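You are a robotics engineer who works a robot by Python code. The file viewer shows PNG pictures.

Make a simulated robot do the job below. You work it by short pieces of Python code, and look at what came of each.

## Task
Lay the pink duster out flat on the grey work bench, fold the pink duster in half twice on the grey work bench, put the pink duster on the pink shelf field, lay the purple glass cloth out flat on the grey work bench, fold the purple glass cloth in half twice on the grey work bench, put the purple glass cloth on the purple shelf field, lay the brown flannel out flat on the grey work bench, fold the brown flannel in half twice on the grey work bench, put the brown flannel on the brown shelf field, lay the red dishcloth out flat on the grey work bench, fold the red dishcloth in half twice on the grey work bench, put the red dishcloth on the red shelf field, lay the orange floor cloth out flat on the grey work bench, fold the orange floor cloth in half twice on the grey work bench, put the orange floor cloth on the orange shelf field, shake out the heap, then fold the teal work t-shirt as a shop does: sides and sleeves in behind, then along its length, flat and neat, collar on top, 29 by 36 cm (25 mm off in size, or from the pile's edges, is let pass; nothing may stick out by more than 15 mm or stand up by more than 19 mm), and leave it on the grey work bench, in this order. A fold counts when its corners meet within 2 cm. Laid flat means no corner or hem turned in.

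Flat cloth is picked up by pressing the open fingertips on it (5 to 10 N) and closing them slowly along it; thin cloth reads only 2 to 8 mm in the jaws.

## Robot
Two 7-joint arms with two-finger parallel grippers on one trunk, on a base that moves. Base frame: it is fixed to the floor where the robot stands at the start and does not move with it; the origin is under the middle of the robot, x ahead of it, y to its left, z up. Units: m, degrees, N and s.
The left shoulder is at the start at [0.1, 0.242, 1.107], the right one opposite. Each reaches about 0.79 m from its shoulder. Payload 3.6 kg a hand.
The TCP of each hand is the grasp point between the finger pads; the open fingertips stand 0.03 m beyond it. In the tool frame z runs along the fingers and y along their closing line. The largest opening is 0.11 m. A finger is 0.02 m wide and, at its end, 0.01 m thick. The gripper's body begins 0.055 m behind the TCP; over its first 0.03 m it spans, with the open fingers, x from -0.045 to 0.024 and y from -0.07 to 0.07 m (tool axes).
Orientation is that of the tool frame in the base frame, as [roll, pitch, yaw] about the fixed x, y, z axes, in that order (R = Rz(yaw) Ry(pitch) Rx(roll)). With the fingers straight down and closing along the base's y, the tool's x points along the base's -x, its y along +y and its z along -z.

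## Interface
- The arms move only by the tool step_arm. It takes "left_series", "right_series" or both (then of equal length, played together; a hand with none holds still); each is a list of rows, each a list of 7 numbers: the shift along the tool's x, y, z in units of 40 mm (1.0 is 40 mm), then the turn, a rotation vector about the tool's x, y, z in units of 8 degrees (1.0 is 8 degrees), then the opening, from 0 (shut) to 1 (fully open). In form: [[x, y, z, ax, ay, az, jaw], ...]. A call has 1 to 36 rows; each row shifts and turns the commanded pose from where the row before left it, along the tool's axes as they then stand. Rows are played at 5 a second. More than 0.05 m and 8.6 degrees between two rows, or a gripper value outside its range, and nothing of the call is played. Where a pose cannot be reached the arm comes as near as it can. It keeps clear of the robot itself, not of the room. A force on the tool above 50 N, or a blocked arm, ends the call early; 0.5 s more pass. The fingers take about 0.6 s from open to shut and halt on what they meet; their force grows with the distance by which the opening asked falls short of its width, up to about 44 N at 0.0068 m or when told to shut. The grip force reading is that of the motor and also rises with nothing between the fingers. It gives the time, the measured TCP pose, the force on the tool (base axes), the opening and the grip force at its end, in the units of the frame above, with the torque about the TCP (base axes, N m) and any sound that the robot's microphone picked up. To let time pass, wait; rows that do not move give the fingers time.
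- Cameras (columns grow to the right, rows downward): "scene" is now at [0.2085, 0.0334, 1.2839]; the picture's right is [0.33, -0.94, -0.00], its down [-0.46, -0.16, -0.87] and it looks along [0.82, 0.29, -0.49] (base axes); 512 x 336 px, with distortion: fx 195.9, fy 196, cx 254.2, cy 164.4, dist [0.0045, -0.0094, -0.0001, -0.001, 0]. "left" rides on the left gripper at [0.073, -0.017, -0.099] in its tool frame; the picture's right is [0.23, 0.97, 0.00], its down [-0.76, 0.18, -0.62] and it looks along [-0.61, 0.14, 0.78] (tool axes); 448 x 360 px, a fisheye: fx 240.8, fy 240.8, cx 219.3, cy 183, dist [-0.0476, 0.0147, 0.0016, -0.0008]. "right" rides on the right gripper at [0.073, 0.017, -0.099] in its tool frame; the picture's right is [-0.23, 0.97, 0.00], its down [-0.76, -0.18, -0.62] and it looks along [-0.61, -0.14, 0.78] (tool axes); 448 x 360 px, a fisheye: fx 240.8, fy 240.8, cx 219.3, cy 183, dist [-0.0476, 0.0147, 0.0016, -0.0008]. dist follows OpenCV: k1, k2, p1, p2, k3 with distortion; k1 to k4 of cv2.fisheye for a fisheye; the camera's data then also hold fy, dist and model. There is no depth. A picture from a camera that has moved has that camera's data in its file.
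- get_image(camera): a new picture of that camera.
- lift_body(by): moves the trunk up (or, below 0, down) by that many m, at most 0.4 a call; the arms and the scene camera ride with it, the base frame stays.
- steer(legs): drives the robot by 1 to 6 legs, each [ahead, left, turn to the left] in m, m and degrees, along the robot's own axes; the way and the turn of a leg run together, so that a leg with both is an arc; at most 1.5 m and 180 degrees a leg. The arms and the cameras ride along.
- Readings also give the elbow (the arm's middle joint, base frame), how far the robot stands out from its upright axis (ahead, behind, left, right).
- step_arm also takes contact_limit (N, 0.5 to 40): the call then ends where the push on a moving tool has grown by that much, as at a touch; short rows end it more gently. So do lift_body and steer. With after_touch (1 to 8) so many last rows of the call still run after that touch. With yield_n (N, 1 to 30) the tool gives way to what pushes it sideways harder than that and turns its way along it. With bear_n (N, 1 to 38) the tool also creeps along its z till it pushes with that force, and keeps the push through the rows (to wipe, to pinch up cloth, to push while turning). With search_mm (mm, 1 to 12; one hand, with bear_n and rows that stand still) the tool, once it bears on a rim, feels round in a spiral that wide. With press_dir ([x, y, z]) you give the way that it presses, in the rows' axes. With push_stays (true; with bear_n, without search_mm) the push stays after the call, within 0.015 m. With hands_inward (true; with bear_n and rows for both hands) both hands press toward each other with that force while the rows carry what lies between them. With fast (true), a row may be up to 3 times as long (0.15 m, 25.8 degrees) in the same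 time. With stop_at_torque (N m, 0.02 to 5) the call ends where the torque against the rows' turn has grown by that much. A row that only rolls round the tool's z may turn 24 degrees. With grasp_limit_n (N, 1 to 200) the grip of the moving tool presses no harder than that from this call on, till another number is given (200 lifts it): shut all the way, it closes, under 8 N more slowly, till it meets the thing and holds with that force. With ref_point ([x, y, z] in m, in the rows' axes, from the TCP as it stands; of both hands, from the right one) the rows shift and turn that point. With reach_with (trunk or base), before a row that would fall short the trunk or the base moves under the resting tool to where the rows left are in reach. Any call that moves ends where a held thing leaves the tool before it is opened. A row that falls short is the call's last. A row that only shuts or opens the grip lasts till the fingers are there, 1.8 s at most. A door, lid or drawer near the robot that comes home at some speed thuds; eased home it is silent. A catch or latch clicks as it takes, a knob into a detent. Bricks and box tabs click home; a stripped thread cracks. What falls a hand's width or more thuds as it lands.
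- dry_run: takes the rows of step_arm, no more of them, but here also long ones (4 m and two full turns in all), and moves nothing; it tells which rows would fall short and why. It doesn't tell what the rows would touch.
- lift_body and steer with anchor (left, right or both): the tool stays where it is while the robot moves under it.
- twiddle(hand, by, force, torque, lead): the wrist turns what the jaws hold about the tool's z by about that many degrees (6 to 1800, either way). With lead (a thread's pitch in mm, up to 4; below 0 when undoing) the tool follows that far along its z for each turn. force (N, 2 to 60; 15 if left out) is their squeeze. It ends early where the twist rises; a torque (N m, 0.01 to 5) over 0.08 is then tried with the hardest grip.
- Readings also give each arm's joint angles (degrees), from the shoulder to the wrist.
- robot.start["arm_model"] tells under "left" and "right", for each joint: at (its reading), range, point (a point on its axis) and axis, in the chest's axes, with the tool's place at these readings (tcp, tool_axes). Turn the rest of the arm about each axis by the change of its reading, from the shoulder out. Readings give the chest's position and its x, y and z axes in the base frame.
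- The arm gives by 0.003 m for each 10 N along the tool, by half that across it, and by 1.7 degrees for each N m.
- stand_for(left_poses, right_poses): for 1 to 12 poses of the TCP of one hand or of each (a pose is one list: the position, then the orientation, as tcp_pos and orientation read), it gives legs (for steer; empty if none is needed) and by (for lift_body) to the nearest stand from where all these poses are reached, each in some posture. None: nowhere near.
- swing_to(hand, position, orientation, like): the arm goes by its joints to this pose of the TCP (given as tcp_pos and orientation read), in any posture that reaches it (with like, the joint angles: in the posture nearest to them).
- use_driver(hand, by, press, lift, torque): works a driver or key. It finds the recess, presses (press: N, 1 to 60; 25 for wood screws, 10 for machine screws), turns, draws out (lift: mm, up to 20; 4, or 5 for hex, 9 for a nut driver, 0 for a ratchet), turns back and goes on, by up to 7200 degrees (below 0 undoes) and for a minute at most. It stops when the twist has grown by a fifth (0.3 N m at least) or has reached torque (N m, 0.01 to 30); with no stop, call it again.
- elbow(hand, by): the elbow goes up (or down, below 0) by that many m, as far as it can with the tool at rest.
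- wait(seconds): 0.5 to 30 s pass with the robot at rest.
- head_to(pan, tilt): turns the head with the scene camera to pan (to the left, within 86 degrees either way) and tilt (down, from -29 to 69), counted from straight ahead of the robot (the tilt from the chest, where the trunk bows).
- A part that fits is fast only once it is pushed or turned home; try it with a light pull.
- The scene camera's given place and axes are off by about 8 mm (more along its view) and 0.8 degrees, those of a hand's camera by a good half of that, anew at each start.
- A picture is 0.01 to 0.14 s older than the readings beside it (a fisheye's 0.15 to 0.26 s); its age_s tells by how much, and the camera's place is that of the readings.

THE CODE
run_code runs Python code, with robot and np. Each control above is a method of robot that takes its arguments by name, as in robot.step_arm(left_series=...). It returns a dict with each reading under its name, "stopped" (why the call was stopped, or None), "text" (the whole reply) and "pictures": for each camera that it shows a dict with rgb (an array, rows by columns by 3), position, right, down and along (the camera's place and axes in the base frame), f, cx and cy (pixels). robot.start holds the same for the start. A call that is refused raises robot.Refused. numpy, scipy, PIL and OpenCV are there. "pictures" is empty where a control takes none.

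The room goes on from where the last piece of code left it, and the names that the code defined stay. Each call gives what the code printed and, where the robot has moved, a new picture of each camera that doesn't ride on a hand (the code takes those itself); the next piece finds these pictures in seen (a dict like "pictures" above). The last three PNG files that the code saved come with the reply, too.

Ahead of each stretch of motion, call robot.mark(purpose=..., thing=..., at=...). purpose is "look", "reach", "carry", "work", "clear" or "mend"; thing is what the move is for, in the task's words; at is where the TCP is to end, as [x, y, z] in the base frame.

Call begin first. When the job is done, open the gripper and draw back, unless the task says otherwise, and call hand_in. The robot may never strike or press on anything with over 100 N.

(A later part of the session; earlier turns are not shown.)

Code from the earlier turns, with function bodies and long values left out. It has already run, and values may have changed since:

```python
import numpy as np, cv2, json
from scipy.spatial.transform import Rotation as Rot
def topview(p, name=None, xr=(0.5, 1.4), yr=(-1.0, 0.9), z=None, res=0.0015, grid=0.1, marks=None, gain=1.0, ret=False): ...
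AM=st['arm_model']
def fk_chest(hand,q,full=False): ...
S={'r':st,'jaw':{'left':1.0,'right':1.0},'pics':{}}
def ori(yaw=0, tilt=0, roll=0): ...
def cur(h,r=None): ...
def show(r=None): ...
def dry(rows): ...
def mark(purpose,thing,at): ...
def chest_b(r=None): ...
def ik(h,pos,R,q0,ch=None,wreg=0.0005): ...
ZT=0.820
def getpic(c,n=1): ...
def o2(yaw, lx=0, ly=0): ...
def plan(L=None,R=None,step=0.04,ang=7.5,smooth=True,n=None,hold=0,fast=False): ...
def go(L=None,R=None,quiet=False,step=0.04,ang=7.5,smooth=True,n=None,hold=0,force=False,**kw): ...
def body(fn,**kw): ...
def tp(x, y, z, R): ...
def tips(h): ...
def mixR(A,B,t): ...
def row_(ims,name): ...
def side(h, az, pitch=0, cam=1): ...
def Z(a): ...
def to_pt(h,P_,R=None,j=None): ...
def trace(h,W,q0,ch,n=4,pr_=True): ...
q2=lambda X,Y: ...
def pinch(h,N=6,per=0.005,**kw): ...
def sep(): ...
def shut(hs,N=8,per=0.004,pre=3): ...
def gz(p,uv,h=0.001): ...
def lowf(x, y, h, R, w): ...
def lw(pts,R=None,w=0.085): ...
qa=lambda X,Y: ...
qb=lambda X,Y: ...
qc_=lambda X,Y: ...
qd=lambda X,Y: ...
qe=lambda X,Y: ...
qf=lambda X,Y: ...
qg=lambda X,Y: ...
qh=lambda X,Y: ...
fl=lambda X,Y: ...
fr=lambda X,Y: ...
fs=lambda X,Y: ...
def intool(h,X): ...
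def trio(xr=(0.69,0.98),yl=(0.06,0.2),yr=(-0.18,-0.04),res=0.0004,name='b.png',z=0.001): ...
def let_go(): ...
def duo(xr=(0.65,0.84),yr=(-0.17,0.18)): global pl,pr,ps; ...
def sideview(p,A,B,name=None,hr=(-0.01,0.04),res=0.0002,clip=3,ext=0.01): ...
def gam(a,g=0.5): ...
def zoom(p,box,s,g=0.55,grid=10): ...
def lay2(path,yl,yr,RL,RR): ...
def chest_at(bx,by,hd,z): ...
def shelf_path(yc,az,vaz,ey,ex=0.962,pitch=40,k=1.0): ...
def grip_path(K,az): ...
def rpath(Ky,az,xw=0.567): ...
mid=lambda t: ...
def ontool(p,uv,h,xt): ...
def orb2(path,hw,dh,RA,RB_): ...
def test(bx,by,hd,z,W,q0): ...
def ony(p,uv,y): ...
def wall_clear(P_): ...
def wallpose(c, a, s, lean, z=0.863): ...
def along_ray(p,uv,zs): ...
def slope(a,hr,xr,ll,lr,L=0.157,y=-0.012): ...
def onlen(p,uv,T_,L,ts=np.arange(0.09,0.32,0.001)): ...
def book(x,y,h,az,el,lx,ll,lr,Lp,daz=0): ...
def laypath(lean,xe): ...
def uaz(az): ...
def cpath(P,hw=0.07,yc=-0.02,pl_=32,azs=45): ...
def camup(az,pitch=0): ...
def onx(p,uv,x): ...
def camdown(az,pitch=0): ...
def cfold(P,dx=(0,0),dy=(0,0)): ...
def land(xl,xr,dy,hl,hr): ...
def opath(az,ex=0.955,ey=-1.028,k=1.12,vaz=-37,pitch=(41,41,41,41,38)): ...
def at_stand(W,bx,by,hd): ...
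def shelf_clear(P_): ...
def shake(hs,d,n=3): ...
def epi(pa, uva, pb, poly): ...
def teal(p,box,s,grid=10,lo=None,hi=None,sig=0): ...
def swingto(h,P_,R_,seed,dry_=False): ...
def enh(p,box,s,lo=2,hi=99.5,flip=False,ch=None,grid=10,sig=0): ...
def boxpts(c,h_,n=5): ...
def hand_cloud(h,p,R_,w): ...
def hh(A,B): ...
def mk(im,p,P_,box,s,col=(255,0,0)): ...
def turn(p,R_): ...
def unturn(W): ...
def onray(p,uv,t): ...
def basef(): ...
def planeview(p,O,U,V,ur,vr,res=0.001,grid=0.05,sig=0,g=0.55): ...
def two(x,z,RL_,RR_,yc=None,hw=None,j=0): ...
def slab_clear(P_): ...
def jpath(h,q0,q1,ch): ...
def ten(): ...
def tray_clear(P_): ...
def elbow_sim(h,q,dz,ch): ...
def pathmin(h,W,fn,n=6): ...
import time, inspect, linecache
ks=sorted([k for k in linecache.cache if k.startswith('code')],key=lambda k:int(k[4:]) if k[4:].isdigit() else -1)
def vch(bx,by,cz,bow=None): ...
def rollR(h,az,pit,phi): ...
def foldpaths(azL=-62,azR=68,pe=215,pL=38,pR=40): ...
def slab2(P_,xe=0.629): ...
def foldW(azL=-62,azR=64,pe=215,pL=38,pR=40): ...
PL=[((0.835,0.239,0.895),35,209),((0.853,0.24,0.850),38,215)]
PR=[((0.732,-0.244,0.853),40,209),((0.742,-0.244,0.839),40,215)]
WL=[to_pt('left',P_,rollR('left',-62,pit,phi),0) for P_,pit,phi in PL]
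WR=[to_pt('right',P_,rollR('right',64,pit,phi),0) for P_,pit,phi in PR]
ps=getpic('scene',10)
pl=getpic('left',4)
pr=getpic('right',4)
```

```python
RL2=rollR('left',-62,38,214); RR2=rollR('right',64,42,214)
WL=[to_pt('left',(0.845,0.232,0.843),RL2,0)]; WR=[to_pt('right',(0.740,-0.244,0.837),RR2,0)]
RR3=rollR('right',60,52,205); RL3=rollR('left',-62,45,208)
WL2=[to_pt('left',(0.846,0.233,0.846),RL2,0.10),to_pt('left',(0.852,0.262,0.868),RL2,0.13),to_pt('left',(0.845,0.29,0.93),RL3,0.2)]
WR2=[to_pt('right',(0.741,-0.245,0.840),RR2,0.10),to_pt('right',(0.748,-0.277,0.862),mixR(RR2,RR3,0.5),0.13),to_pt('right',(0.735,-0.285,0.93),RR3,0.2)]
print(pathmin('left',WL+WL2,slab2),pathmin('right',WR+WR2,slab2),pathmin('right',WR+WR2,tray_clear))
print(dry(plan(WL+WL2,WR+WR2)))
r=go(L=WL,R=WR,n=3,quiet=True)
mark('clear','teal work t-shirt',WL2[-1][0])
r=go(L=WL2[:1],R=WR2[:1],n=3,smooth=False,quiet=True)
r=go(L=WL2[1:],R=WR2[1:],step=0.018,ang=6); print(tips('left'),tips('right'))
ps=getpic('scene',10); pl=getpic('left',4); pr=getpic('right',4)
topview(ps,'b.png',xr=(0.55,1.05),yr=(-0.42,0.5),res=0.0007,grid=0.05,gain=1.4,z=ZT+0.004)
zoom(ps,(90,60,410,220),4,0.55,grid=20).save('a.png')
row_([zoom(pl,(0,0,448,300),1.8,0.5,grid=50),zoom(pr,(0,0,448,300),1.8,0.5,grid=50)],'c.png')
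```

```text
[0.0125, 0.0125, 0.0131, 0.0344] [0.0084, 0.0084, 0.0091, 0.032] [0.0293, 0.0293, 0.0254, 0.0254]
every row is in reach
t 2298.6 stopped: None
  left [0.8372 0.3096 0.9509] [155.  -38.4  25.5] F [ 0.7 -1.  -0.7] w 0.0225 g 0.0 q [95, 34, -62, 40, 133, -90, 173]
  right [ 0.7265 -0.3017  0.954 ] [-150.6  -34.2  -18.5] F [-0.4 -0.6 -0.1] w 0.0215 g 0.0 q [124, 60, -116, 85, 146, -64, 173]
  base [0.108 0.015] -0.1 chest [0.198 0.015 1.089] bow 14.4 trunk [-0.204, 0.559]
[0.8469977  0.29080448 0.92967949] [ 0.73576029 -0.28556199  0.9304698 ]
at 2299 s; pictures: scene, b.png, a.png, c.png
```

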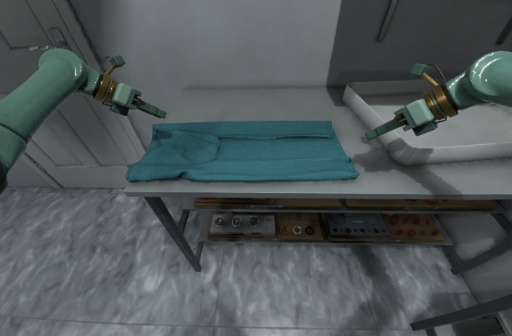

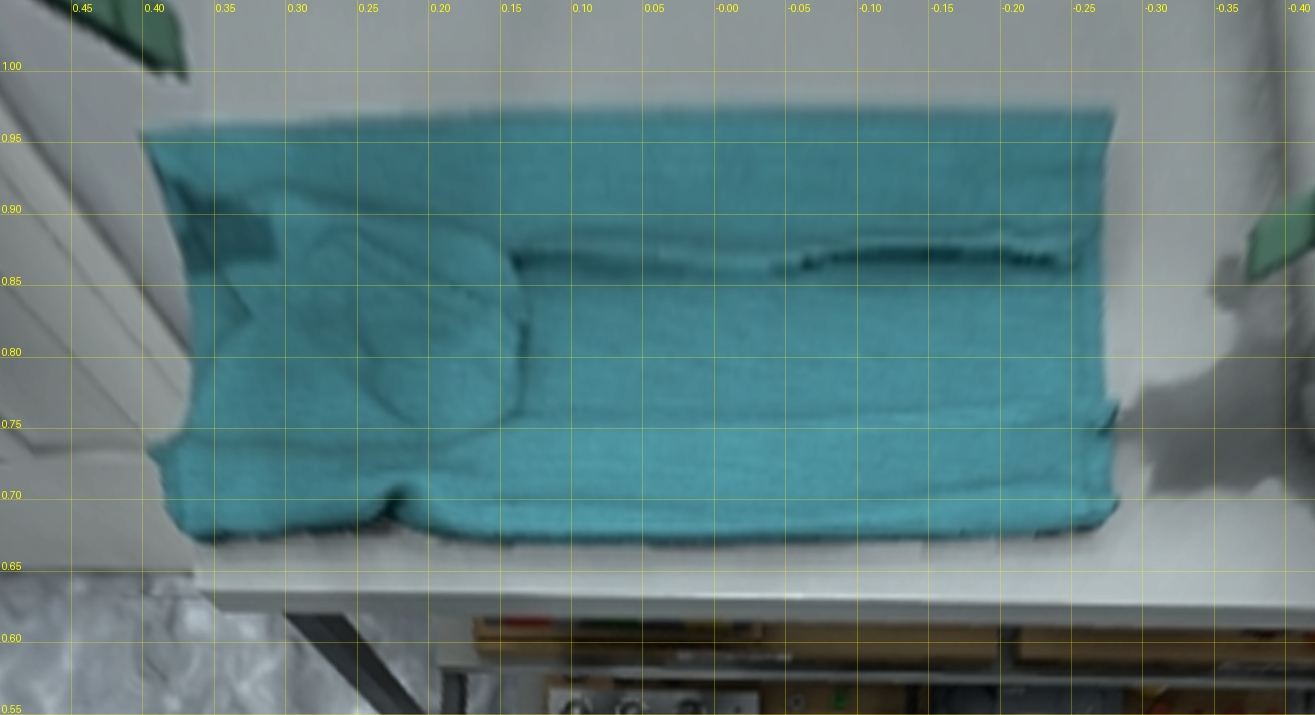

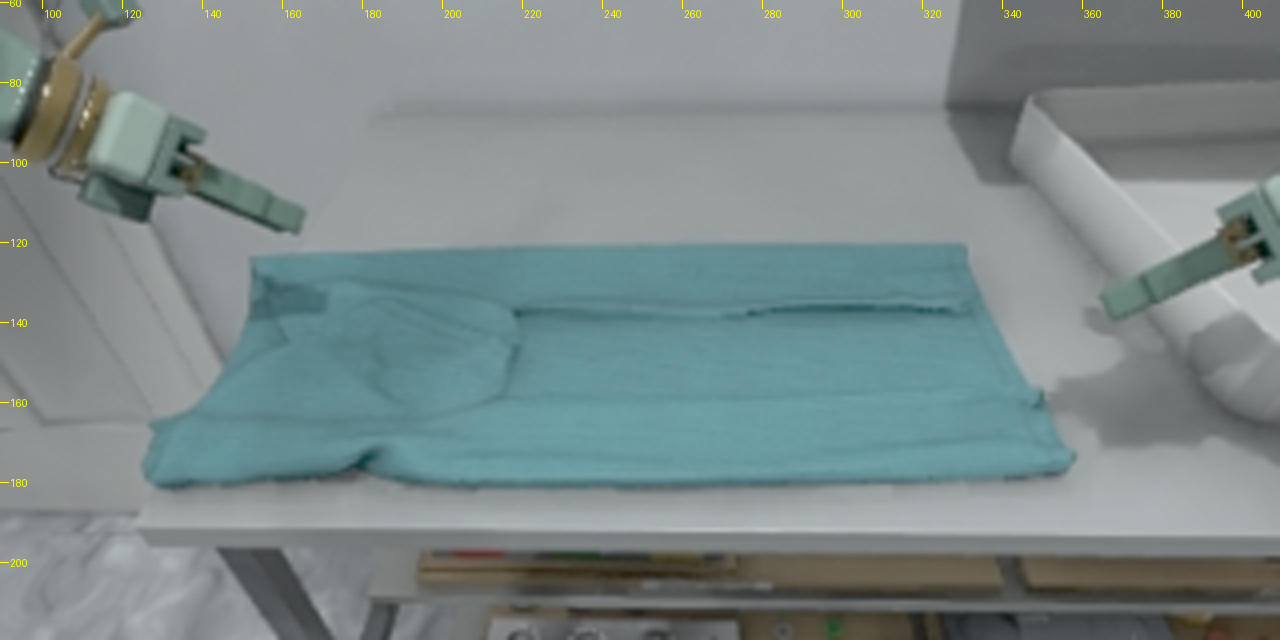

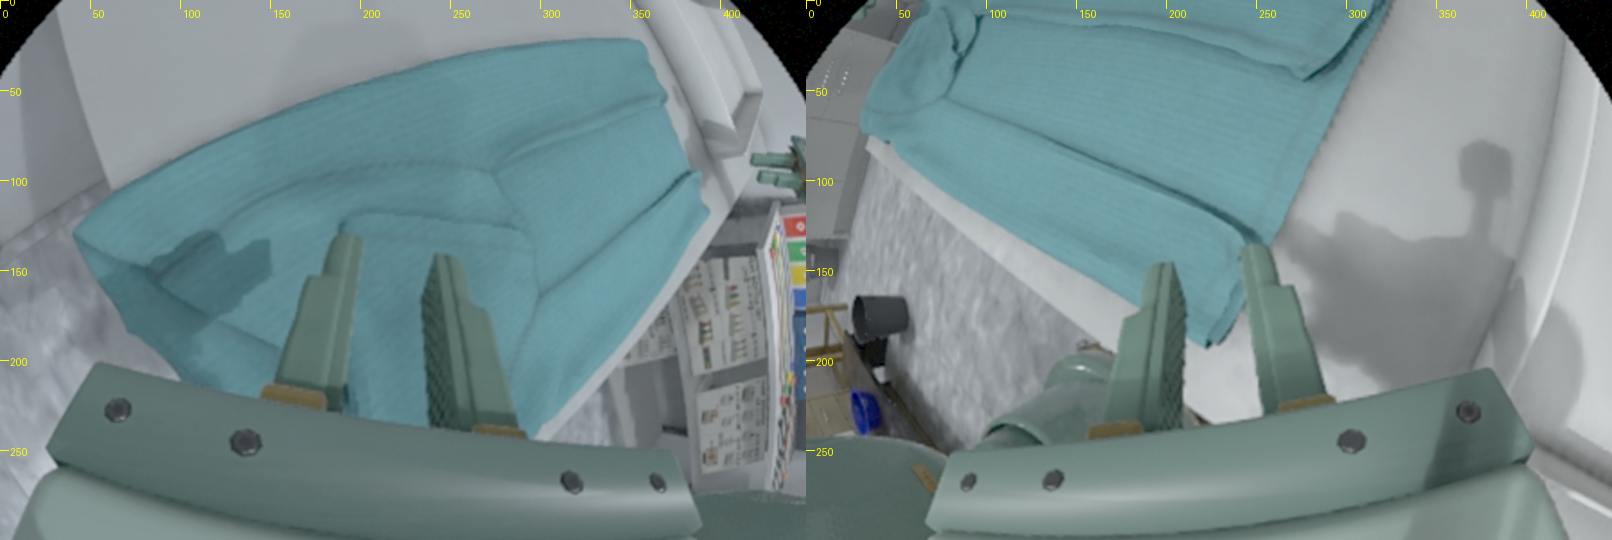

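```python
print(ori(0).round(2))
def vch2(bx,by,hd,cz,bow=4.8,off=0.03):
    Rz=Z(hd); return np.array([bx,by,cz])+Rz@np.array([off,0,0]),Rz@Rot.from_euler('y',bow,degrees=True).as_matrix()
def poses2(yawL=0,yawR=0):
    L=[(tp(0.90,y,z,R_:=o2(yawL,8,ly)),R_) for y,z,ly in((0.375,0.81,-25),(0.335,0.825,0),(0.20,0.97,0),(0.05,1.11,0),(-0.12,0.97,10),(-0.26,0.83,25))]
    R=[(tp(0.72,y,z,R_:=o2(yawR,12,ly)),R_) for y,z,ly in((0.37,0.81,-25),(0.33,0.825,0),(0.20,0.97,0),(0.05,1.11,0),(-0.12,0.97,10),(-0.26,0.83,25))]
    return L,R
L_,R__=poses2()
for bx,by,hd,cz in((0.33,0.1,-20,1.30),(0.33,0.35,-20,1.30),(0.33,-0.1,-20,1.30),(0.33,0.35,0,1.30)):
    ch=vch2(bx,by,hd,cz); print('base',bx,by,hd,cz)
    trace('left',L_,[40,40,-30,70,60,-70,0],ch); trace('right',R__,[40,40,-30,70,60,-70,0],ch)
```

```text
[[-1.  0.  0.]
 [ 0.  1.  0.]
 [ 0.  0. -1.]]
base 0.33 0.1 -20 1.3
   [ 14  49 -14  69  98 -75  25] e 0.000 elbow [0.6  0.51 1.1 ]
   [ 24  47 -30  84  73 -91  64] e 0.000 elbow [0.63 0.48 1.1 ]
   [  46   39  -39   98   94 -128  100] e 0.000 elbow [0.69 0.42 1.12]
   [  76   21  -55   83  118 -146  127] e 0.000 elbow [0.76 0.3  1.22]
   [ 81 -21 -52   5  60 -97  82] e 0.041 elbow [0.68 0.09 1.25]
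   [ 71 -21 -70   5  50 -85  91] e 0.258 elbow [0.66 0.09 1.19]
   [  39  -21 -103   63   59 -110  111] e 0.267 elbow [ 0.48 -0.07  1.06]
   [ 45 -21 -97  57  59 -90 104] e 0.265 elbow [ 0.51 -0.08  1.08]
   [  75  -21  -95   75   92 -103  113] e 0.154 elbow [ 0.59 -0.1   1.2 ]
   [  93    1  -84  101  116 -116  117] e 0.000 elbow [ 0.6  -0.23  1.29]
   [ 64  33 -74 108  92 -97  80] e 0.000 elbow [ 0.47 -0.36  1.16]
   [ 46  40 -61  74 102 -72  19] e 0.000 elbow [ 0.4  -0.37  1.11]
base 0.33 0.35 -20 1.3
   [ 28  24 -25  75  70 -80  55] e 0.000 elbow [0.63 0.62 1.04]
   [  41   12  -37   67   56 -104   80] e 0.000 elbow [0.66 0.54 1.06]
   [  59   -6  -35   56   63 -125   96] e 0.000 elbow [0.69 0.42 1.14]
   [ 97 -21 -90  20 113 -96  91] e 0.040 elbow [0.68 0.33 1.31]
   [ 80 -21 -83  28  78 -71  94] e 0.187 elbow [0.67 0.34 1.23]
   [ 67 -21 -83  28  58 -58  94] e 0.355 elbow [0.65 0.34 1.17]
   [  47  -21  -95   55   62 -114  105] e 0.052 elbow [0.52 0.17 1.09]
   [ 52  -6 -90  75  65 -94  93] e 0.025 elbow [0.53 0.09 1.09]
   [  66   17  -80  106   91 -114  101] e 0.000 elbow [ 0.53 -0.05  1.16]
   [  82   39  -69  112  117 -121   90] e 0.000 elbow [ 0.47 -0.15  1.25]
   [ 54  50 -50  86 103 -98  36] e 0.000 elbow [ 0.39 -0.17  1.17]
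   [ 65  27 -13   4  78 -89 -31] e 0.043 elbow [ 0.49 -0.11  1.18]
base 0.33 -0.1 -20 1.3
   [ 33  49  12  19  90 -93 -14] e 0.014 elbow [0.65 0.3  1.14]
   [ 11  48   4  67  74 -90  26] e 0.000 elbow [0.59 0.31 1.1 ]
   [  19   54   -5   99   94 -122   72] e 0.000 elbow [0.61 0.32 1.13]
   [  63   51  -40  104  127 -147  117] e 0.000 elbow [0.72 0.26 1.21]
   [  57   16  -49   78   90 -143  115] e 0.000 elbow [0.72 0.08 1.13]
   [ 67 -21 -63   5  50 -90  83] e 0.068 elbow [ 0.65 -0.11  1.18]
   [  25  -21  -96   60   37 -108  103] e 0.445 elbow [ 0.43 -0.25  1.03]
   [ 35 -21 -93  57  37 -81 103] e 0.423 elbow [ 0.47 -0.26  1.06]
   [  68  -21  -99   69   89 -104  129] e 0.329 elbow [ 0.57 -0.3   1.17]
   [ 97 -21 -87  80 108 -98 116] e 0.229 elbow [ 0.6  -0.31  1.31]
   [  87    1 -104   98   91  -77  104] e 0.024 elbow [ 0.59 -0.43  1.25]
   [  67   26 -104   89   85  -45   57] e 0.000 elbow [ 0.5  -0.54  1.16]
base 0.33 0.35 0 1.3
   [ 48  -2 -34  40  65 -74  36] e 0.000 elbow [0.61 0.57 1.09]
   [ 63 -21 -47  11  48 -73  53] e 0.005 elbow [0.63 0.46 1.17]
   [ 84 -21 -98  33 103 -82  81] e 0.036 elbow [0.65 0.45 1.24]
   [100 -21 -98  41 109 -76  93] e 0.138 elbow [0.66 0.45 1.32]
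   [ 80 -21 -98  41  80 -65 102] e 0.317 elbow [0.65 0.45 1.22]
   [ 64 -21 -98  39  60 -62 103] e 0.487 elbow [0.62 0.45 1.15]
   [  25  -21  -48   61   20 -126   93] e 0.000 elbow [0.49 0.24 1.04]
   [  15   -3  -40   94   36 -117   79] e 0.000 elbow [0.46 0.14 1.  ]
   [  10  -21   -7  125   48 -162   65] e 0.006 elbow [0.44 0.22 1.01]
   [  29  -21   17  136   36 -162   31] e 0.081 elbow [0.53 0.21 1.04]
   [  57   -7   74  104   26 -156  -14] e 0.061 elbow [0.63 0.12 1.11]
   [  48   44   62   11   30 -101  -34] e 0.007 elbow [ 0.53 -0.13  1.16]
at 2299 s; pictures: none, as the robot has not moved
```

```python
import itertools
def margin(h,W,ch,seed):
    out=trace(h,W,seed,ch,n=1,pr_=False); rg=np.array(AM[h]['range'])
    e=max(o[1] for o in out); Q=np.array([o[0] for o in out])
    m=np.minimum(Q-rg[:,0],rg[:,1]-Q); m[:,3]=np.minimum(Q[:,3]-12,144-Q[:,3])
    return e,m.min(),Q
t0=time.time(); res1=[];res2=[]
for hd in(-20,-35,-50):
  for cz in(1.25,1.35):
    for bx in(0.30,0.36):
      for by in(0.2,0.3,0.4,0.5,0.6):
        ch=vch2(bx,by,hd,cz)
        a=margin('left',L_[:4],ch,[20,45,-20,80,80,-80,40]); b=margin('right',R__[:4],ch,[50,10,-70,80,70,-100,90])
        res1.append((max(a[0],b[0]),min(a[1],b[1]),hd,cz,bx,by,round(a[1]),round(b[1])))
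        ch=vch2(bx,by-0.35,hd,cz)
        a=margin('left',L_[3:],ch,[70,40,-50,100,120,-140,110]); b=margin('right',R__[3:],ch,[90,10,-80,100,110,-110,110])
        res2.append((max(a[0],b[0]),min(a[1],b[1]),hd,cz,bx,round(by-0.35,2),round(a[1]),round(b[1])))
print(time.time()-t0)
for res in(res1,res2):
    res.sort(key=lambda r:(r[0]>0.003,-r[1] if r[0]<=0.003 else r[0]))
    for r_ in res[:10]: print(np.round(r_,3).tolist())
    print()
```

```text
49.83328199386597
[0.041, 2.0, -50.0, 1.25, 0.36, 0.5, 7.0, 2.0]
[0.043, -5.51, -50.0, 1.35, 0.36, 0.5, -6.0, 2.0]
[0.051, 2.0, -35.0, 1.25, 0.36, 0.4, 5.0, 2.0]
[0.054, 2.0, -35.0, 1.35, 0.36, 0.4, 5.0, 2.0]
[0.061, 2.0, -20.0, 1.35, 0.36, 0.4, 2.0, 2.0]
[0.063, 2.0, -20.0, 1.25, 0.36, 0.4, 2.0, 5.0]
[0.075, 2.0, -20.0, 1.25, 0.36, 0.3, 2.0, 2.0]
[0.085, -0.845, -20.0, 1.25, 0.3, 0.4, -1.0, 2.0]
[0.086, -8.0, -35.0, 1.25, 0.3, 0.4, -8.0, 2.0]
[0.089, 2.0, -20.0, 1.35, 0.36, 0.3, 2.0, 2.0]

[0.065, -5.222, -50.0, 1.25, 0.36, 0.05, -5.0, 2.0]
[0.067, -8.0, -50.0, 1.35, 0.36, 0.05, -8.0, -1.0]
[0.076, -8.0, -35.0, 1.25, 0.36, -0.05, -8.0, 2.0]
[0.078, 2.0, -35.0, 1.25, 0.36, 0.05, 7.0, 2.0]
[0.084, 2.0, -20.0, 1.35, 0.36, -0.05, 2.0, 2.0]
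[0.088, -8.0, -35.0, 1.35, 0.36, -0.05, -8.0, 2.0]
[0.092, -0.841, -20.0, 1.25, 0.36, -0.15, -1.0, 2.0]
[0.092, -0.872, -50.0, 1.25, 0.36, 0.15, 10.0, -1.0]
[0.101, -8.0, -35.0, 1.25, 0.3, 0.05, -8.0, 2.0]
[0.103, -3.153, -35.0, 1.35, 0.36, 0.05, -3.0, 2.0]
at 2299 s; pictures: none, as the robot has not moved
```

```python
def RX(a): return Rot.from_euler('x',a,degrees=True).as_matrix()
def poses3(azL=-55,azR=-25,cL=-1,cR=1,pit=28,th=(0,25,55,80,105)):
    RL_=side('left',azL,pit,cL); RR_=side('right',azR,pit,cR)
    path=((0.372,0.825),(0.22,0.98),(0.07,1.125),(-0.08,0.98),(-0.225,0.835))
    return [(tp(0.91,y,z,R_:=RX(t)@RL_),R_) for (y,z),t in zip(path,th)],[(tp(0.715,y,z,R_:=RX(t)@RR_),R_) for (y,z),t in zip(path,th)]
L_,R__=poses3()
for bx,by,hd,cz in((0.25,0.42,-20,1.28),(0.25,0.33,-10,1.28),(0.25,0.5,-35,1.28)):
    ch=vch2(bx,by,hd,cz); print('base',bx,by,hd,cz)
    trace('left',L_[:3],[30,40,-20,60,130,-80,20],ch); trace('right',R__[:3],[30,20,-40,80,100,-60,20],ch)
for bx,by,hd,cz in((0.28,0.0,-20,1.28),(0.28,-0.12,-10,1.28),(0.28,0.1,-35,1.28)):
    ch=vch2(bx,by,hd,cz); print('base',bx,by,hd,cz)
    trace('left',L_[2:],[50,40,-40,90,120,-120,90],ch); trace('right',R__[2:],[60,20,-60,100,110,-80,60],ch)
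```

```text
base 0.25 0.42 -20 1.28
   [ 32  19 -28  57  91 -30  35] e 0.000 elbow [0.56 0.66 1.02]
   [ 54   3 -38  64  42 -73 102] e 0.000 elbow [0.62 0.54 1.09]
   [ 92 -17 -57  19  51 -88 107] e 0.166 elbow [0.61 0.42 1.28]
   [  4 -21 -42  72 -51 -58 170] e 0.032 elbow [0.28 0.29 0.99]
   [  4 -21 -21 114  -2 -77 140] e 0.004 elbow [0.28 0.28 0.99]
   [  39  -21   20  119   61 -136  164] e 0.000 elbow [0.43 0.21 1.05]
base 0.25 0.33 -10 1.28
   [ 38  15 -25  45 104 -43  20] e 0.000 elbow [0.54 0.59 1.04]
   [ 58   7 -49  66  54 -69  98] e 0.000 elbow [0.6  0.53 1.11]
   [ 95 -21 -82  28  80 -80 104] e 0.056 elbow [0.59 0.37 1.28]
   [  5 -21 -43  74 -45 -63 170] e 0.065 elbow [0.3  0.21 0.99]
   [  0 -21 -29 116 -17 -79 157] e 0.037 elbow [0.28 0.21 0.99]
   [  27  -21   12  134   54 -132  170] e 0.008 elbow [0.41 0.16 1.02]
base 0.25 0.5 -35 1.28
   [ 22  28 -25  69  67 -20  63] e 0.000 elbow [0.59 0.72 1.02]
   [ 48   3 -19  69  31 -80 103] e 0.000 elbow [0.62 0.54 1.07]
   [ 88 -14 -44  24  40 -89 110] e 0.076 elbow [0.62 0.42 1.26]
   [ 10 -21 -48  64 -50 -51 170] e 0.012 elbow [0.27 0.36 1.  ]
   [ 16 -17 -24 102  13 -76 135] e 0.000 elbow [0.28 0.31 0.99]
   [  49  -19   16   93   58 -121  150] e 0.000 elbow [0.39 0.22 1.09]
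base 0.28 0.0 -20 1.28
   [  69   43  -48  105   94 -129  127] e 0.000 elbow [0.69 0.32 1.19]
   [  71    5  -71   61   68 -125  123] e 0.000 elbow [0.68 0.11 1.16]
   [ 68 -21 -95   4  49 -91 101] e 0.179 elbow [ 0.6  -0.01  1.15]
   [  5 -21 -52 119   6 -76 170] e 0.085 elbow [ 0.31 -0.13  1.  ]
   [ -2 -16 -24 117  34 -71 169] e 0.058 elbow [ 0.27 -0.15  0.98]
   [  6   7 -10  79 102 -52 128] e 0.000 elbow [ 0.27 -0.29  0.97]
base 0.28 -0.12 -10 1.28
   [  65   42  -41  100   90 -122  106] e 0.000 elbow [0.62 0.26 1.18]
   [  65   11  -66   73   63 -124  113] e 0.000 elbow [0.65 0.09 1.14]
   [ 62 -21 -90  22  42 -90  99] e 0.085 elbow [ 0.58 -0.07  1.13]
   [  7 -21 -53 112   1 -64 170] e 0.127 elbow [ 0.34 -0.24  1.  ]
   [-10 -21 -31 114  13 -55 170] e 0.098 elbow [ 0.26 -0.23  1.  ]
   [ 16  30 -58  90  79   9 150] e 0.000 elbow [ 0.33 -0.51  1.  ]
base 0.28 0.1 -35 1.28
   [  70   51  -51  110  100 -135  145] e 0.000 elbow [0.76 0.34 1.21]
   [  72    9  -70   56   74 -129  132] e 0.000 elbow [0.71 0.12 1.17]
   [ 71 -21 -88   4  49 -90 104] e 0.151 elbow [0.59 0.01 1.17]
   [ 13 -21 -50 117  22 -85 170] e 0.060 elbow [ 0.31 -0.05  1.  ]
   [ 11 -13 -22 105  53 -79 163] e 0.035 elbow [ 0.28 -0.1   0.98]
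   [ 29  -2  -2  47 103 -75 123] e 0.000 elbow [ 0.31 -0.21  1.01]
at 2299 s; pictures: none, as the robot has not moved
```

```python
def RR_fold(th,az=0,pit=25):
    return side('right',az,pit,1)@Rot.from_euler('z',th,degrees=True).as_matrix()
print(RR_fold(0).round(2),RR_fold(90).round(2))
RL0=side('left',-62,28,-1)
def KP(k):
    y,z,tl,tr,azr,pr_={'s':(0.372,0.825,0,0,0,22),'a':(0.22,0.98,25,50,5,28),'t':(0.07,1.125,45,90,10,28),'b':(-0.08,0.98,70,115,10,32),'e':(-0.225,0.835,95,140,10,35)}[k]
    a=RX(tl)@RL0; b=RR_fold(tr,azr,pr_)
    return (tp(0.91,y,z,a),a),(tp(0.725,y,z,b),b)
seedsL={'s':[20,35,-20,80,90,-30,40],'a':[30,35,-25,100,60,-80,90],'t':[70,30,-40,100,90,-110,100],'b':[60,20,-45,85,70,-120,120],'e':[50,10,-50,60,60,-110,120]}
seedsR={'s':[0,20,-20,110,120,-50,20],'a':[10,20,-30,120,110,-70,70],'t':[40,20,-40,120,110,-80,110],'b':[20,20,-30,120,110,-80,130],'e':[0,20,-20,110,110,-70,140]}
def feas(k,bx,by,hd,cz,bow):
    ch=vch2(bx,by,hd,cz,bow,0.03+0.006*(bow-5)); a,b=KP(k)
    qa,ea=ik('left',a[0],a[1],seedsL[k],ch); qb,eb=ik('right',b[0],b[1],seedsR[k],ch)
    return qa.round().astype(int).tolist(),round(ea,3),qb.round().astype(int).tolist(),round(eb,3)
for k,bys in(('s',(0.55,0.65,0.75)),('a',(0.4,0.5,0.6)),('t',(0.2,0.3,0.4,0.5)),('b',(0.05,0.15,0.25)),('e',(-0.1,0.0,0.1))):
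    for by in bys: print(k,by,feas(k,0.31,by,-45,1.27,5))
```

```text
[[ 0.    0.42  0.91]
 [ 1.    0.    0.  ]
 [ 0.    0.91 -0.42]] [[ 0.42  0.    0.91]
 [ 0.   -1.    0.  ]
 [ 0.91  0.   -0.42]]
s 0.55 ([6, 28, -11, 86, 55, -26, 73], np.float64(0.0), [-3, -21, -25, 79, 34, -24, 41], np.float64(0.0))
s 0.65 ([19, 15, -13, 73, 44, -28, 75], np.float64(0.0), [8, -10, -24, 77, 46, -29, 45], np.float64(0.0))
s 0.75 ([36, 4, -16, 49, 38, -21, 71], np.float64(0.0), [21, 1, -28, 68, 67, -27, 41], np.float64(0.0))
a 0.4 ([25, 37, -17, 112, 58, -93, 121], np.float64(0.0), [2, -21, -35, 107, 22, -68, 134], np.float64(0.0))
a 0.5 ([38, 23, -24, 96, 49, -93, 120], np.float64(0.0), [15, -10, -27, 105, 39, -71, 136], np.float64(0.0))
a 0.6 ([51, 10, -29, 72, 40, -84, 117], np.float64(0.0), [27, 3, -25, 96, 55, -67, 134], np.float64(0.0))
t 0.2 ([69, 56, -47, 114, 104, -128, 150], np.float64(0.0), [7, -21, -41, 119, 33, -75, 170], np.float64(0.064))
t 0.3 ([75, 37, -51, 97, 97, -131, 151], np.float64(0.0), [17, -21, -25, 116, 47, -87, 170], np.float64(0.048))
t 0.4 ([79, 19, -51, 73, 83, -124, 140], np.float64(0.0), [29, -21, -9, 108, 58, -99, 170], np.float64(0.031))
t 0.5 ([95, -8, -53, 17, 64, -94, 112], np.float64(0.0), [43, -21, 8, 96, 63, -112, 170], np.float64(0.007))
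b 0.05 ([51, 36, -44, 98, 94, -154, 153], np.float64(0.0), [-6, -21, -34, 105, 34, -57, 170], np.float64(0.056))
b 0.15 ([61, 19, -46, 74, 78, -144, 142], np.float64(0.0), [5, -21, -20, 103, 45, -69, 170], np.float64(0.045))
b 0.25 ([77, -3, -54, 29, 60, -113, 118], np.float64(0.0), [17, -21, -5, 96, 53, -82, 170], np.float64(0.032))
e -0.1 ([50, 17, -53, 57, 60, -135, 129], np.float64(0.0), [-4, -21, -27, 79, 45, -35, 170], np.float64(0.048))
e 0.0 ([68, -9, -67, 4, 51, -99, 107], np.float64(0.022), [5, -21, -14, 79, 50, -49, 170], np.float64(0.038))
e 0.1 ([72, -13, -69, 4, 48, -94, 106], np.float64(0.086), [17, -21, 1, 72, 53, -62, 170], np.float64(0.026))
at 2299 s; pictures: none, as the robot has not moved
```

```python
def RR_fold(th,az=0,pit=25):
    return side('right',az,pit,-1)@Rot.from_euler('z',th,degrees=True).as_matrix()
RL0=side('left',-55,28,-1)
def KP(k):
    y,z,tl,tr,azr,pr_={'s':(0.372,0.825,0,0,0,25),'a':(0.22,0.98,25,50,10,32),'t':(0.07,1.125,45,90,18,32),'b':(-0.08,0.98,70,115,18,36),'e':(-0.225,0.835,95,135,15,40)}[k]
    a=RX(tl)@RL0; b=RR_fold(tr,azr,pr_)
    return (tp(0.91,y,z,a),a),(tp(0.725,y,z,b),b)
seedsR={'s':[20,10,-40,90,70,-40,-130],'a':[30,10,-50,110,70,-70,-60],'t':[50,10,-60,120,80,-80,0],'b':[30,10,-50,110,70,-70,20],'e':[20,10,-50,90,70,-50,30]}
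for hd in(-35,-45):
  for k,bys in(('s',(0.45,0.55,0.65)),('a',(0.3,0.4,0.5,0.6)),('t',(0.15,0.25,0.35,0.45)),('b',(0.0,0.1,0.2,0.3)),('e',(-0.2,-0.1,0.0,0.05))):
    for by in bys: print(hd,k,by,*feas(k,0.32,by,hd,1.27,5))
```

```text
-35 s 0.45 [2, 28, -11, 91, 55, -27, 73] 0.0 [-12, -21, -34, 83, -20, -19, -88] 0.0
-35 s 0.55 [13, 13, -13, 82, 41, -31, 77] 0.0 [-7, -15, -24, 90, 17, -26, -115] 0.0
-35 s 0.65 [25, 0, -13, 65, 29, -28, 76] 0.0 [2, -3, -22, 90, 33, -31, -114] 0.0
-35 a 0.3 [21, 37, -18, 118, 54, -92, 121] 0.0 [5, -12, -50, 113, 11, -76, -18] 0.0
-35 a 0.4 [33, 22, -26, 106, 45, -96, 122] 0.0 [13, -1, -40, 117, 29, -77, -20] 0.0
-35 a 0.5 [44, 8, -32, 86, 36, -91, 122] 0.0 [20, 12, -32, 115, 46, -73, -25] 0.0
-35 a 0.6 [58, -5, -37, 57, 28, -77, 120] 0.0 [26, 22, -27, 106, 62, -66, -35] 0.0
-35 t 0.15 [71, 48, -51, 116, 99, -131, 154] 0.0 [45, -5, -59, 123, 50, -107, 60] 0.0
-35 t 0.25 [75, 29, -55, 99, 92, -133, 155] 0.0 [48, 11, -50, 126, 61, -96, 52] 0.0
-35 t 0.35 [79, 11, -55, 76, 78, -126, 145] 0.0 [50, 25, -42, 121, 72, -84, 37] 0.0
-35 t 0.45 [90, -12, -56, 32, 62, -100, 124] 0.0 [51, 35, -36, 111, 85, -76, 19] 0.0
-35 b 0.0 [51, 28, -48, 100, 83, -154, 151] 0.0 [17, -5, -54, 113, 28, -83, 54] 0.0
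-35 b 0.1 [60, 12, -52, 78, 70, -143, 142] 0.0 [24, 7, -45, 116, 43, -81, 49] 0.0
-35 b 0.2 [74, -8, -59, 39, 57, -117, 126] 0.0 [29, 19, -38, 112, 58, -74, 40] 0.0
-35 b 0.3 [79, -16, -64, 25, 51, -97, 119] 0.06 [34, 27, -32, 102, 74, -69, 25] 0.0
-35 e -0.2 [43, 21, -58, 73, 54, -138, 132] 0.0 [2, -15, -50, 87, 3, -54, 58] 0.0
-35 e -0.1 [56, 1, -64, 41, 48, -122, 124] 0.0 [9, -3, -46, 94, 21, -57, 55] 0.0
-35 e 0.0 [67, -20, -77, 4, 47, -95, 110] 0.045 [17, 9, -42, 94, 37, -56, 50] 0.0
-35 e 0.05 [69, -21, -78, 4, 46, -93, 110] 0.08 [21, 14, -41, 92, 46, -53, 46] 0.0
-45 s 0.45 [-11, 30, 1, 98, 53, -23, 75] 0.0 [-8, -21, -41, 77, -15, -19, -91] 0.0
-45 s 0.55 [2, 16, -2, 91, 40, -31, 80] 0.0 [-3, -16, -31, 82, 20, -27, -118] 0.0
-45 s 0.65 [16, 4, -3, 77, 28, -31, 80] 0.0 [9, -6, -30, 81, 36, -30, -118] 0.0
-45 a 0.3 [4, 49, -4, 127, 55, -87, 128] 0.0 [8, -15, -56, 106, 15, -74, -21] 0.0
-45 a 0.4 [23, 33, -17, 115, 48, -98, 129] 0.0 [17, -6, -46, 109, 32, -75, -25] 0.0
-45 a 0.5 [36, 19, -25, 99, 39, -97, 128] 0.0 [26, 4, -39, 105, 48, -72, -30] 0.0
-45 a 0.6 [49, 7, -30, 75, 30, -87, 125] 0.0 [34, 12, -34, 95, 63, -67, -41] 0.0
-45 t 0.15 [65, 65, -46, 125, 102, -129, 158] 0.0 [47, -11, -63, 115, 50, -99, 53] 0.0
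-45 t 0.25 [73, 46, -53, 110, 99, -136, 164] 0.0 [51, 2, -54, 116, 61, -91, 44] 0.0
-45 t 0.35 [76, 27, -54, 90, 88, -135, 157] 0.0 [54, 14, -47, 111, 73, -82, 29] 0.0
-45 t 0.45 [82, 8, -53, 59, 70, -119, 141] 0.0 [57, 21, -42, 100, 86, -77, 12] 0.0
-45 b 0.0 [45, 44, -44, 111, 95, -158, 164] 0.0 [20, -11, -59, 105, 31, -80, 49] 0.0
-45 b 0.1 [53, 25, -46, 91, 84, -158, 158] 0.0 [28, 0, -51, 107, 46, -78, 43] 0.0
-45 b 0.2 [65, 9, -51, 62, 66, -136, 141] 0.0 [35, 9, -44, 102, 61, -74, 33] 0.0
-45 b 0.3 [80, -11, -59, 19, 52, -103, 120] 0.024 [41, 15, -38, 90, 76, -70, 19] 0.0
-45 e -0.2 [34, 33, -49, 85, 63, -146, 142] 0.0 [5, -18, -56, 80, 7, -53, 54] 0.0
-45 e -0.1 [47, 17, -55, 61, 56, -138, 136] 0.0 [14, -8, -52, 86, 25, -56, 50] 0.0
-45 e 0.0 [66, -12, -72, 4, 50, -100, 113] 0.015 [23, 2, -49, 85, 41, -55, 43] 0.0
-45 e 0.05 [69, -14, -73, 4, 48, -97, 113] 0.047 [27, 6, -47, 82, 50, -53, 38] 0.0
at 2299 s; pictures: none, as the robot has not moved
```

```python
STA=(0.32,0.56,-35)
def to_now(P_,R_,sta):
    # a pose wanted at stand sta, as it is to be held at the present stand
    b,h,_,_=basef(); Q=Z(h-sta[2]); return b+Q@(np.array(P_)-np.array([sta[0],sta[1],0])),Q@R_
RL0=side('left',-58,30,-1); RR0=RR_fold(35,0,20)
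aL=to_now(tp(0.895,0.43,0.95,RL0),RL0,STA); aR=to_now(tp(0.70,0.42,0.95,RR0),RR0,STA)
print(aL[0].round(3),aR[0].round(3))
ch=vch2(0.108,0.015,0,1.27)
for h,a,seed in(('left',aL,[20,25,-15,90,50,-45,75]),('right',aR,[10,-5,-30,105,25,-50,-70])):
    p0,R0_=cur(h); q0,e=ik(h,p0+[0,0,0.18],R0_,S['r'][h+'_joint angles'],ch)
    q1,e1=ik(h,a[0],a[1],seed,ch); print(h,q0.round(),round(e,3),q1.round(),round(e1,3),jpath(h,q0,q1,ch))
    c,Rc=ch
    print([(Rc@fk_chest(h,q0*(1-t)+q1*t)[0]+c).round(2).tolist() for t in np.linspace(0,1,6)])
print(hh((*aL,0.7),(*aR,0.7)))
```

```text
[0.63  0.248 0.965] [0.477 0.102 0.96 ]
left [ 93.  17. -57.   4. 129. -93. 157.] 0.034 [  9.  23.  -7. 111.  49. -60.  97.] 0.0 (0.122, 0.044)
[[0.81, 0.3, 1.13], [0.79, 0.24, 1.02], [0.76, 0.19, 0.95], [0.72, 0.18, 0.92], [0.68, 0.2, 0.93], [0.63, 0.25, 0.97]]
right [ 110.   47. -117.   64.  157.  -68.  164.] 0.0 [-16. -16. -35. 114.   4. -41. -64.] 0.0 (0.124, 0.083)
[[0.73, -0.3, 1.13], [0.66, -0.14, 0.96], [0.55, 0.03, 0.88], [0.45, 0.17, 0.9], [0.45, 0.2, 0.97], [0.48, 0.1, 0.96]]
0.0813
at 2299 s; pictures: none, as the robot has not moved
```

```python
mark('reach','teal work t-shirt',tp(0.91,0.372,0.825,RL0))
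r=body('lift_body',by=0.18); show(r)
ch=chest_b(); c,Rc=ch
aL=to_now(tp(0.895,0.43,0.98,RL0),RL0,STA); aR=to_now(tp(0.70,0.42,0.98,RR0),RR0,STA)
Ws={}
for h,a,seed in(('left',aL,[20,25,-15,90,50,-45,75]),('right',aR,[10,-5,-30,105,25,-50,-70])):
    q0=np.array(S['r'][h+'_joint angles']); q1,e1=ik(h,a[0],a[1],seed,ch); p0=cur(h)[0]
    W=[]
    for t in np.linspace(0,1,7)[1:]:
        k=fk_chest(h,q0*(1-t)+q1*t); P_=0.4*(Rc@k[0]+c)+0.6*(p0*(1-t)+a[0]*t); R_=Rc@k[1]
        if t==1: P_,R_=a
        W.append((P_,R_,0.2+0.5*t))
    Ws[h]=W; print(h,pathmin(h,W,slab2)); trace(h,[cur(h)]+W,q0,ch)
print([hh(a,b) for a,b in zip(Ws['left'],Ws['right'])])
rows=plan(Ws['left'],Ws['right']); print(len(rows['left']),dry(rows))
```

```text
t 2301.6 stopped: None
  left [0.8093 0.3079 1.2018] [152.5 -44.1  21.9] F [0.1 0.4 0.2] w 0.0225 g 0.0 q [95, 24, -52, 19, 126, -97, 165]
  right [ 0.7268 -0.301   1.1323] [-150.4  -34.4  -18.6] F [-0.1  0.9  0.4] w 0.0215 g 0.2 q [100, 50, -97, 64, 145, -74, 172]
  base [0.108 0.015] -0.1 chest [0.139 0.016 1.27 ] bow 4.8 trunk [-0.384, 0.379]
left [0.2953, 0.2462, 0.2007, 0.1634, 0.1352, 0.118]
   [ 97  21 -52  13 126 -97 163] e 0.000 elbow [0.46 0.35 1.3 ]
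   [ 84  30 -53  41 123 -92 158] e 0.000 elbow [0.44 0.39 1.23]
   [ 74  36 -52  59 117 -84 148] e 0.000 elbow [0.41 0.42 1.19]
   [ 64  42 -51  76 107 -73 137] e 0.000 elbow [0.38 0.45 1.16]
   [ 54  47 -50  91  91 -59 130] e 0.000 elbow [0.34 0.47 1.13]
   [ 43  52 -49 104  67 -47 131] e 0.000 elbow [0.3  0.49 1.12]
   [ 29  54 -43 115  35 -45 138] e 0.000 elbow [0.26 0.5  1.1 ]
right [0.2071, 0.1503, 0.1368, 0.1368, 0.158, 0.1929]
   [ 103   50 -102   64  148  -73  170] e 0.000 elbow [ 0.38 -0.44  1.29]
   [ 95  44 -98  76 135 -73 131] e 0.000 elbow [ 0.4  -0.42  1.26]
   [ 84  41 -91  89 121 -66  89] e 0.000 elbow [ 0.41 -0.41  1.22]
   [ 71  39 -84 102 104 -52  49] e 0.000 elbow [ 0.4  -0.4   1.16]
   [ 59  35 -82 112  67 -33  29] e 0.000 elbow [ 0.38 -0.38  1.11]
   [ 40  27 -74 119  17 -42  31] e 0.000 elbow [ 0.33 -0.34  1.04]
   [ 33  16 -80 119  -4 -76  26] e 0.000 elbow [ 0.31 -0.28  1.  ]
[0.4208, 0.3263, 0.2449, 0.1903, 0.1225, 0.0813]
38 every row is in reach
at 2302 s; pictures: scene
```

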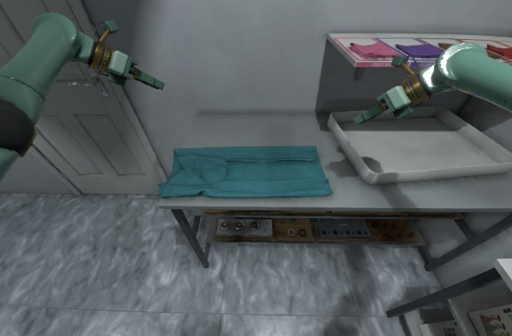

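```python
ch=chest_b(); c,Rc=ch; QS={}
for h,a,seed in(('left',aL,[12,25,-12,110,48,-58,100]),('right',aR,[5,-3,-52,115,0,-55,-25])):
    q0=np.array(S['r'][h+'_joint angles']); q1,e1=ik(h,a[0],a[1],seed,ch); QS[h]=q1
    print(h,q1.round(),e1,jpath(h,q0,q1,ch),[slab2(hand_cloud(h,Rc@(k:=fk_chest(h,q0*(1-t)+q1*t))[0]+c,Rc@k[1],0.022)) for t in np.linspace(0,1,9)],
      [tray_clear(hand_cloud(h,Rc@(k:=fk_chest(h,q0*(1-t)+q1*t))[0]+c,Rc@k[1],0.022)) for t in np.linspace(0,0.5,4)])
q0=np.array(S['r']['right_joint angles']); q1=QS['right']
print([hh((*aL,0.2),(Rc@(k:=fk_chest('right',q0*(1-t)+q1*t))[0]+c,Rc@k[1],0.2)) for t in np.linspace(0,1,9)])
q0=np.array(S['r']['left_joint angles']); q1=QS['left']
print([hh((Rc@(k:=fk_chest('left',q0*(1-t)+q1*t))[0]+c,Rc@k[1],0.2),(*aR,0.2)) for t in np.linspace(0,1,9)])
```

```text
left [ 12.  27. -10. 115.  50. -64. 105.] 1.7262828879370416e-05 (0.099, 0.021) [0.3483, 0.2822, 0.2274, 0.1799, 0.1455, 0.1245, 0.1168, 0.1226, 0.1418] [0.748, 0.6792, 0.6361, 0.6163]
right [ -0.   0. -50. 119.  -6. -56. -24.] 3.6377057551515224e-05 (0.165, 0.125) [0.2774, 0.1765, 0.0905, 0.0346, 0.0441, 0.0837, 0.1272, 0.1664, 0.1953] [0.241, 0.2125, 0.2677, 0.361]
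[0.4891, 0.4089, 0.3004, 0.2374, 0.1814, 0.1392, 0.1201, 0.0968, 0.0826]
[0.3693, 0.3101, 0.2621, 0.2237, 0.1852, 0.1575, 0.139, 0.102, 0.0825]
at 2302 s; pictures: none, as the robot has not moved
```

```python
r=swingto('left',aL[0],aL[1],QS['left'])
def drive_to(x,y,hd,**kw):
    b,h,f,l=basef(); d=np.array([x,y,0])-b
    return b,h,f,l,d
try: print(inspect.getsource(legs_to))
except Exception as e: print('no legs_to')
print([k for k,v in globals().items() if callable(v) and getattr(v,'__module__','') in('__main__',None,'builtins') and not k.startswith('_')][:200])
import re
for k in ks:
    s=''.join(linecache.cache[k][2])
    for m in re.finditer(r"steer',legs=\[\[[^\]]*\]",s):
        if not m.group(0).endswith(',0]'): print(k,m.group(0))
```

```text
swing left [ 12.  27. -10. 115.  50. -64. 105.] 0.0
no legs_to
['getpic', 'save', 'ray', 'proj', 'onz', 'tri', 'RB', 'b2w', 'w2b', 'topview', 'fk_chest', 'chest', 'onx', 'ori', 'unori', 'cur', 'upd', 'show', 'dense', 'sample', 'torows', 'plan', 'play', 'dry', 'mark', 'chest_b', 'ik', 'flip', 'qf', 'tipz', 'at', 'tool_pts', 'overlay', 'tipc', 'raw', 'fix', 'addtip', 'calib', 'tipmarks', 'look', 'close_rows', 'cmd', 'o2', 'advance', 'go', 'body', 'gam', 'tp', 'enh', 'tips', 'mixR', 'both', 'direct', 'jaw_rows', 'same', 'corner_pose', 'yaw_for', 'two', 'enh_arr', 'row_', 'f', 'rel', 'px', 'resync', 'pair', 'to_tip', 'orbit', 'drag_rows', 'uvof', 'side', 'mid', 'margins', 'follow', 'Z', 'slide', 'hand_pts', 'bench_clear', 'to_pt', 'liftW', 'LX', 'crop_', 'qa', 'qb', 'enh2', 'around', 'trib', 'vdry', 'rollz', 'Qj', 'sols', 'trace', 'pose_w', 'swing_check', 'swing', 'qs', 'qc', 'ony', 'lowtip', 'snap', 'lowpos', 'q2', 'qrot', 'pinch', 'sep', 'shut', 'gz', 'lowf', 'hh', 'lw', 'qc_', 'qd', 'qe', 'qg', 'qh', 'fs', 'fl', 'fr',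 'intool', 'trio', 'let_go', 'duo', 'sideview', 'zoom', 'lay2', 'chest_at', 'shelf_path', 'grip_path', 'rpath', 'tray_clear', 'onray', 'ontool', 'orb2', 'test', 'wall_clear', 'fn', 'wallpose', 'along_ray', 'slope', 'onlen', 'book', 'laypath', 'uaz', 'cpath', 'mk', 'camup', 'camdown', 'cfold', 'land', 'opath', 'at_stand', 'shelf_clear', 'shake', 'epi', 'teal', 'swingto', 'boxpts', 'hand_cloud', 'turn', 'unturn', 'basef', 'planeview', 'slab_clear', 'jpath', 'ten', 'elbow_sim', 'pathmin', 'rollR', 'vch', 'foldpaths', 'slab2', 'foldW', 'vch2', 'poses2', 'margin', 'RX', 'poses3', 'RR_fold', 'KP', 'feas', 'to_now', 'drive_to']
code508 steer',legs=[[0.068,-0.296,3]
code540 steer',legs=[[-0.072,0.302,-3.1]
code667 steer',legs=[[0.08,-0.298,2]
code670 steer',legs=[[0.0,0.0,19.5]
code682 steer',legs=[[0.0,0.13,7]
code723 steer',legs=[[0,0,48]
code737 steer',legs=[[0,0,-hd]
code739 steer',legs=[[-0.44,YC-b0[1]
at 2304 s; pictures: scene
```

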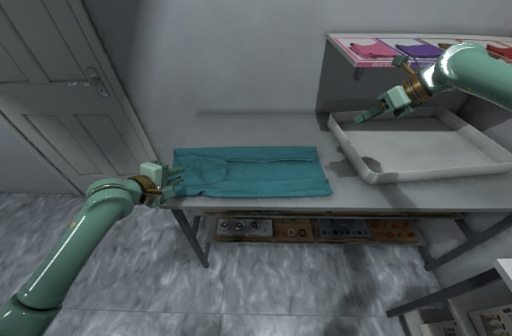

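```python
def leg_to(x,y,hd):
    b,h,f,l=basef(); d=np.array([x,y,0])-b; th=np.radians(hd-h); v=Z(-(hd-h)/2)@np.array([d@f,d@l,0])
    s=(th/2)/np.sin(th/2) if abs(th)>1e-4 else 1
    return [float(v[0]*s),float(v[1]*s),float(hd-h)]
print(leg_to(*STA))
r=body('steer',legs=[leg_to(*STA)]); show(r)
r=body('head_to',pan=10,tilt=48)
ch=chest_b(); c,Rc=ch
PR_=tp(0.69,0.44,0.98,RR0); q0=np.array(S['r']['right_joint angles']); q1,e1=ik('right',PR_,RR0,QS['right'],ch)
print(q1.round(),e1,jpath('right',q0,q1,ch),[slab_clear(hand_cloud('right',Rc@(k:=fk_chest('right',q0*(1-t)+q1*t))[0]+c,Rc@k[1],0.022))[0] for t in np.linspace(0,1,9)])
print([(Rc@fk_chest('right',q0*(1-t)+q1*t)[0]+c).round(2).tolist() for t in np.linspace(0,1,9)])
ps=getpic('scene',10); pl=getpic('left',8)
topview(ps,'b.png',xr=(0.55,1.05),yr=(-0.42,0.5),res=0.0007,grid=0.05,gain=1.4,z=ZT+0.004)
zoom(pl,(0,0,448,300),3,0.5,grid=20).save('c.png')
```

```text
[0.03844486424092435, 0.5922345572964609, -34.9]
t 2308.0 stopped: None
  left [0.8744 0.4582 0.9951] [ 33.1  -0.  -60. ] F [0.5 0.4 0.4] w 0.0225 g 0.0 q [13, 33, -14, 115, 48, -59, 110]
  right [ 0.6475 -0.0505  1.1346] [175.5 -34.5 -18.4] F [0.3 1.  0.8] w 0.0215 g 0.0 q [100, 50, -97, 64, 145, -74, 172]
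  base [0.315 0.559] -33.9 chest [0.336 0.539 1.271] bow 4.7 trunk [-0.385, 0.378]
[ -3.  -2. -52. 118. -12. -55. -23.] 1.8843651114637137e-05 (0.177, 0.135) [0.2801, 0.174, 0.084, 0.0251, 0.0, 0.0115, 0.0839, 0.1124, 0.1454]
[[0.65, -0.05, 1.13], [0.67, 0.02, 1.03], [0.68, 0.1, 0.94], [0.68, 0.2, 0.88], [0.68, 0.3, 0.86], [0.68, 0.38, 0.86], [0.68, 0.44, 0.9], [0.67, 0.46, 0.95], [0.66, 0.44, 0.99]]
at 2309 s; pictures: scene, b.png, c.png
```

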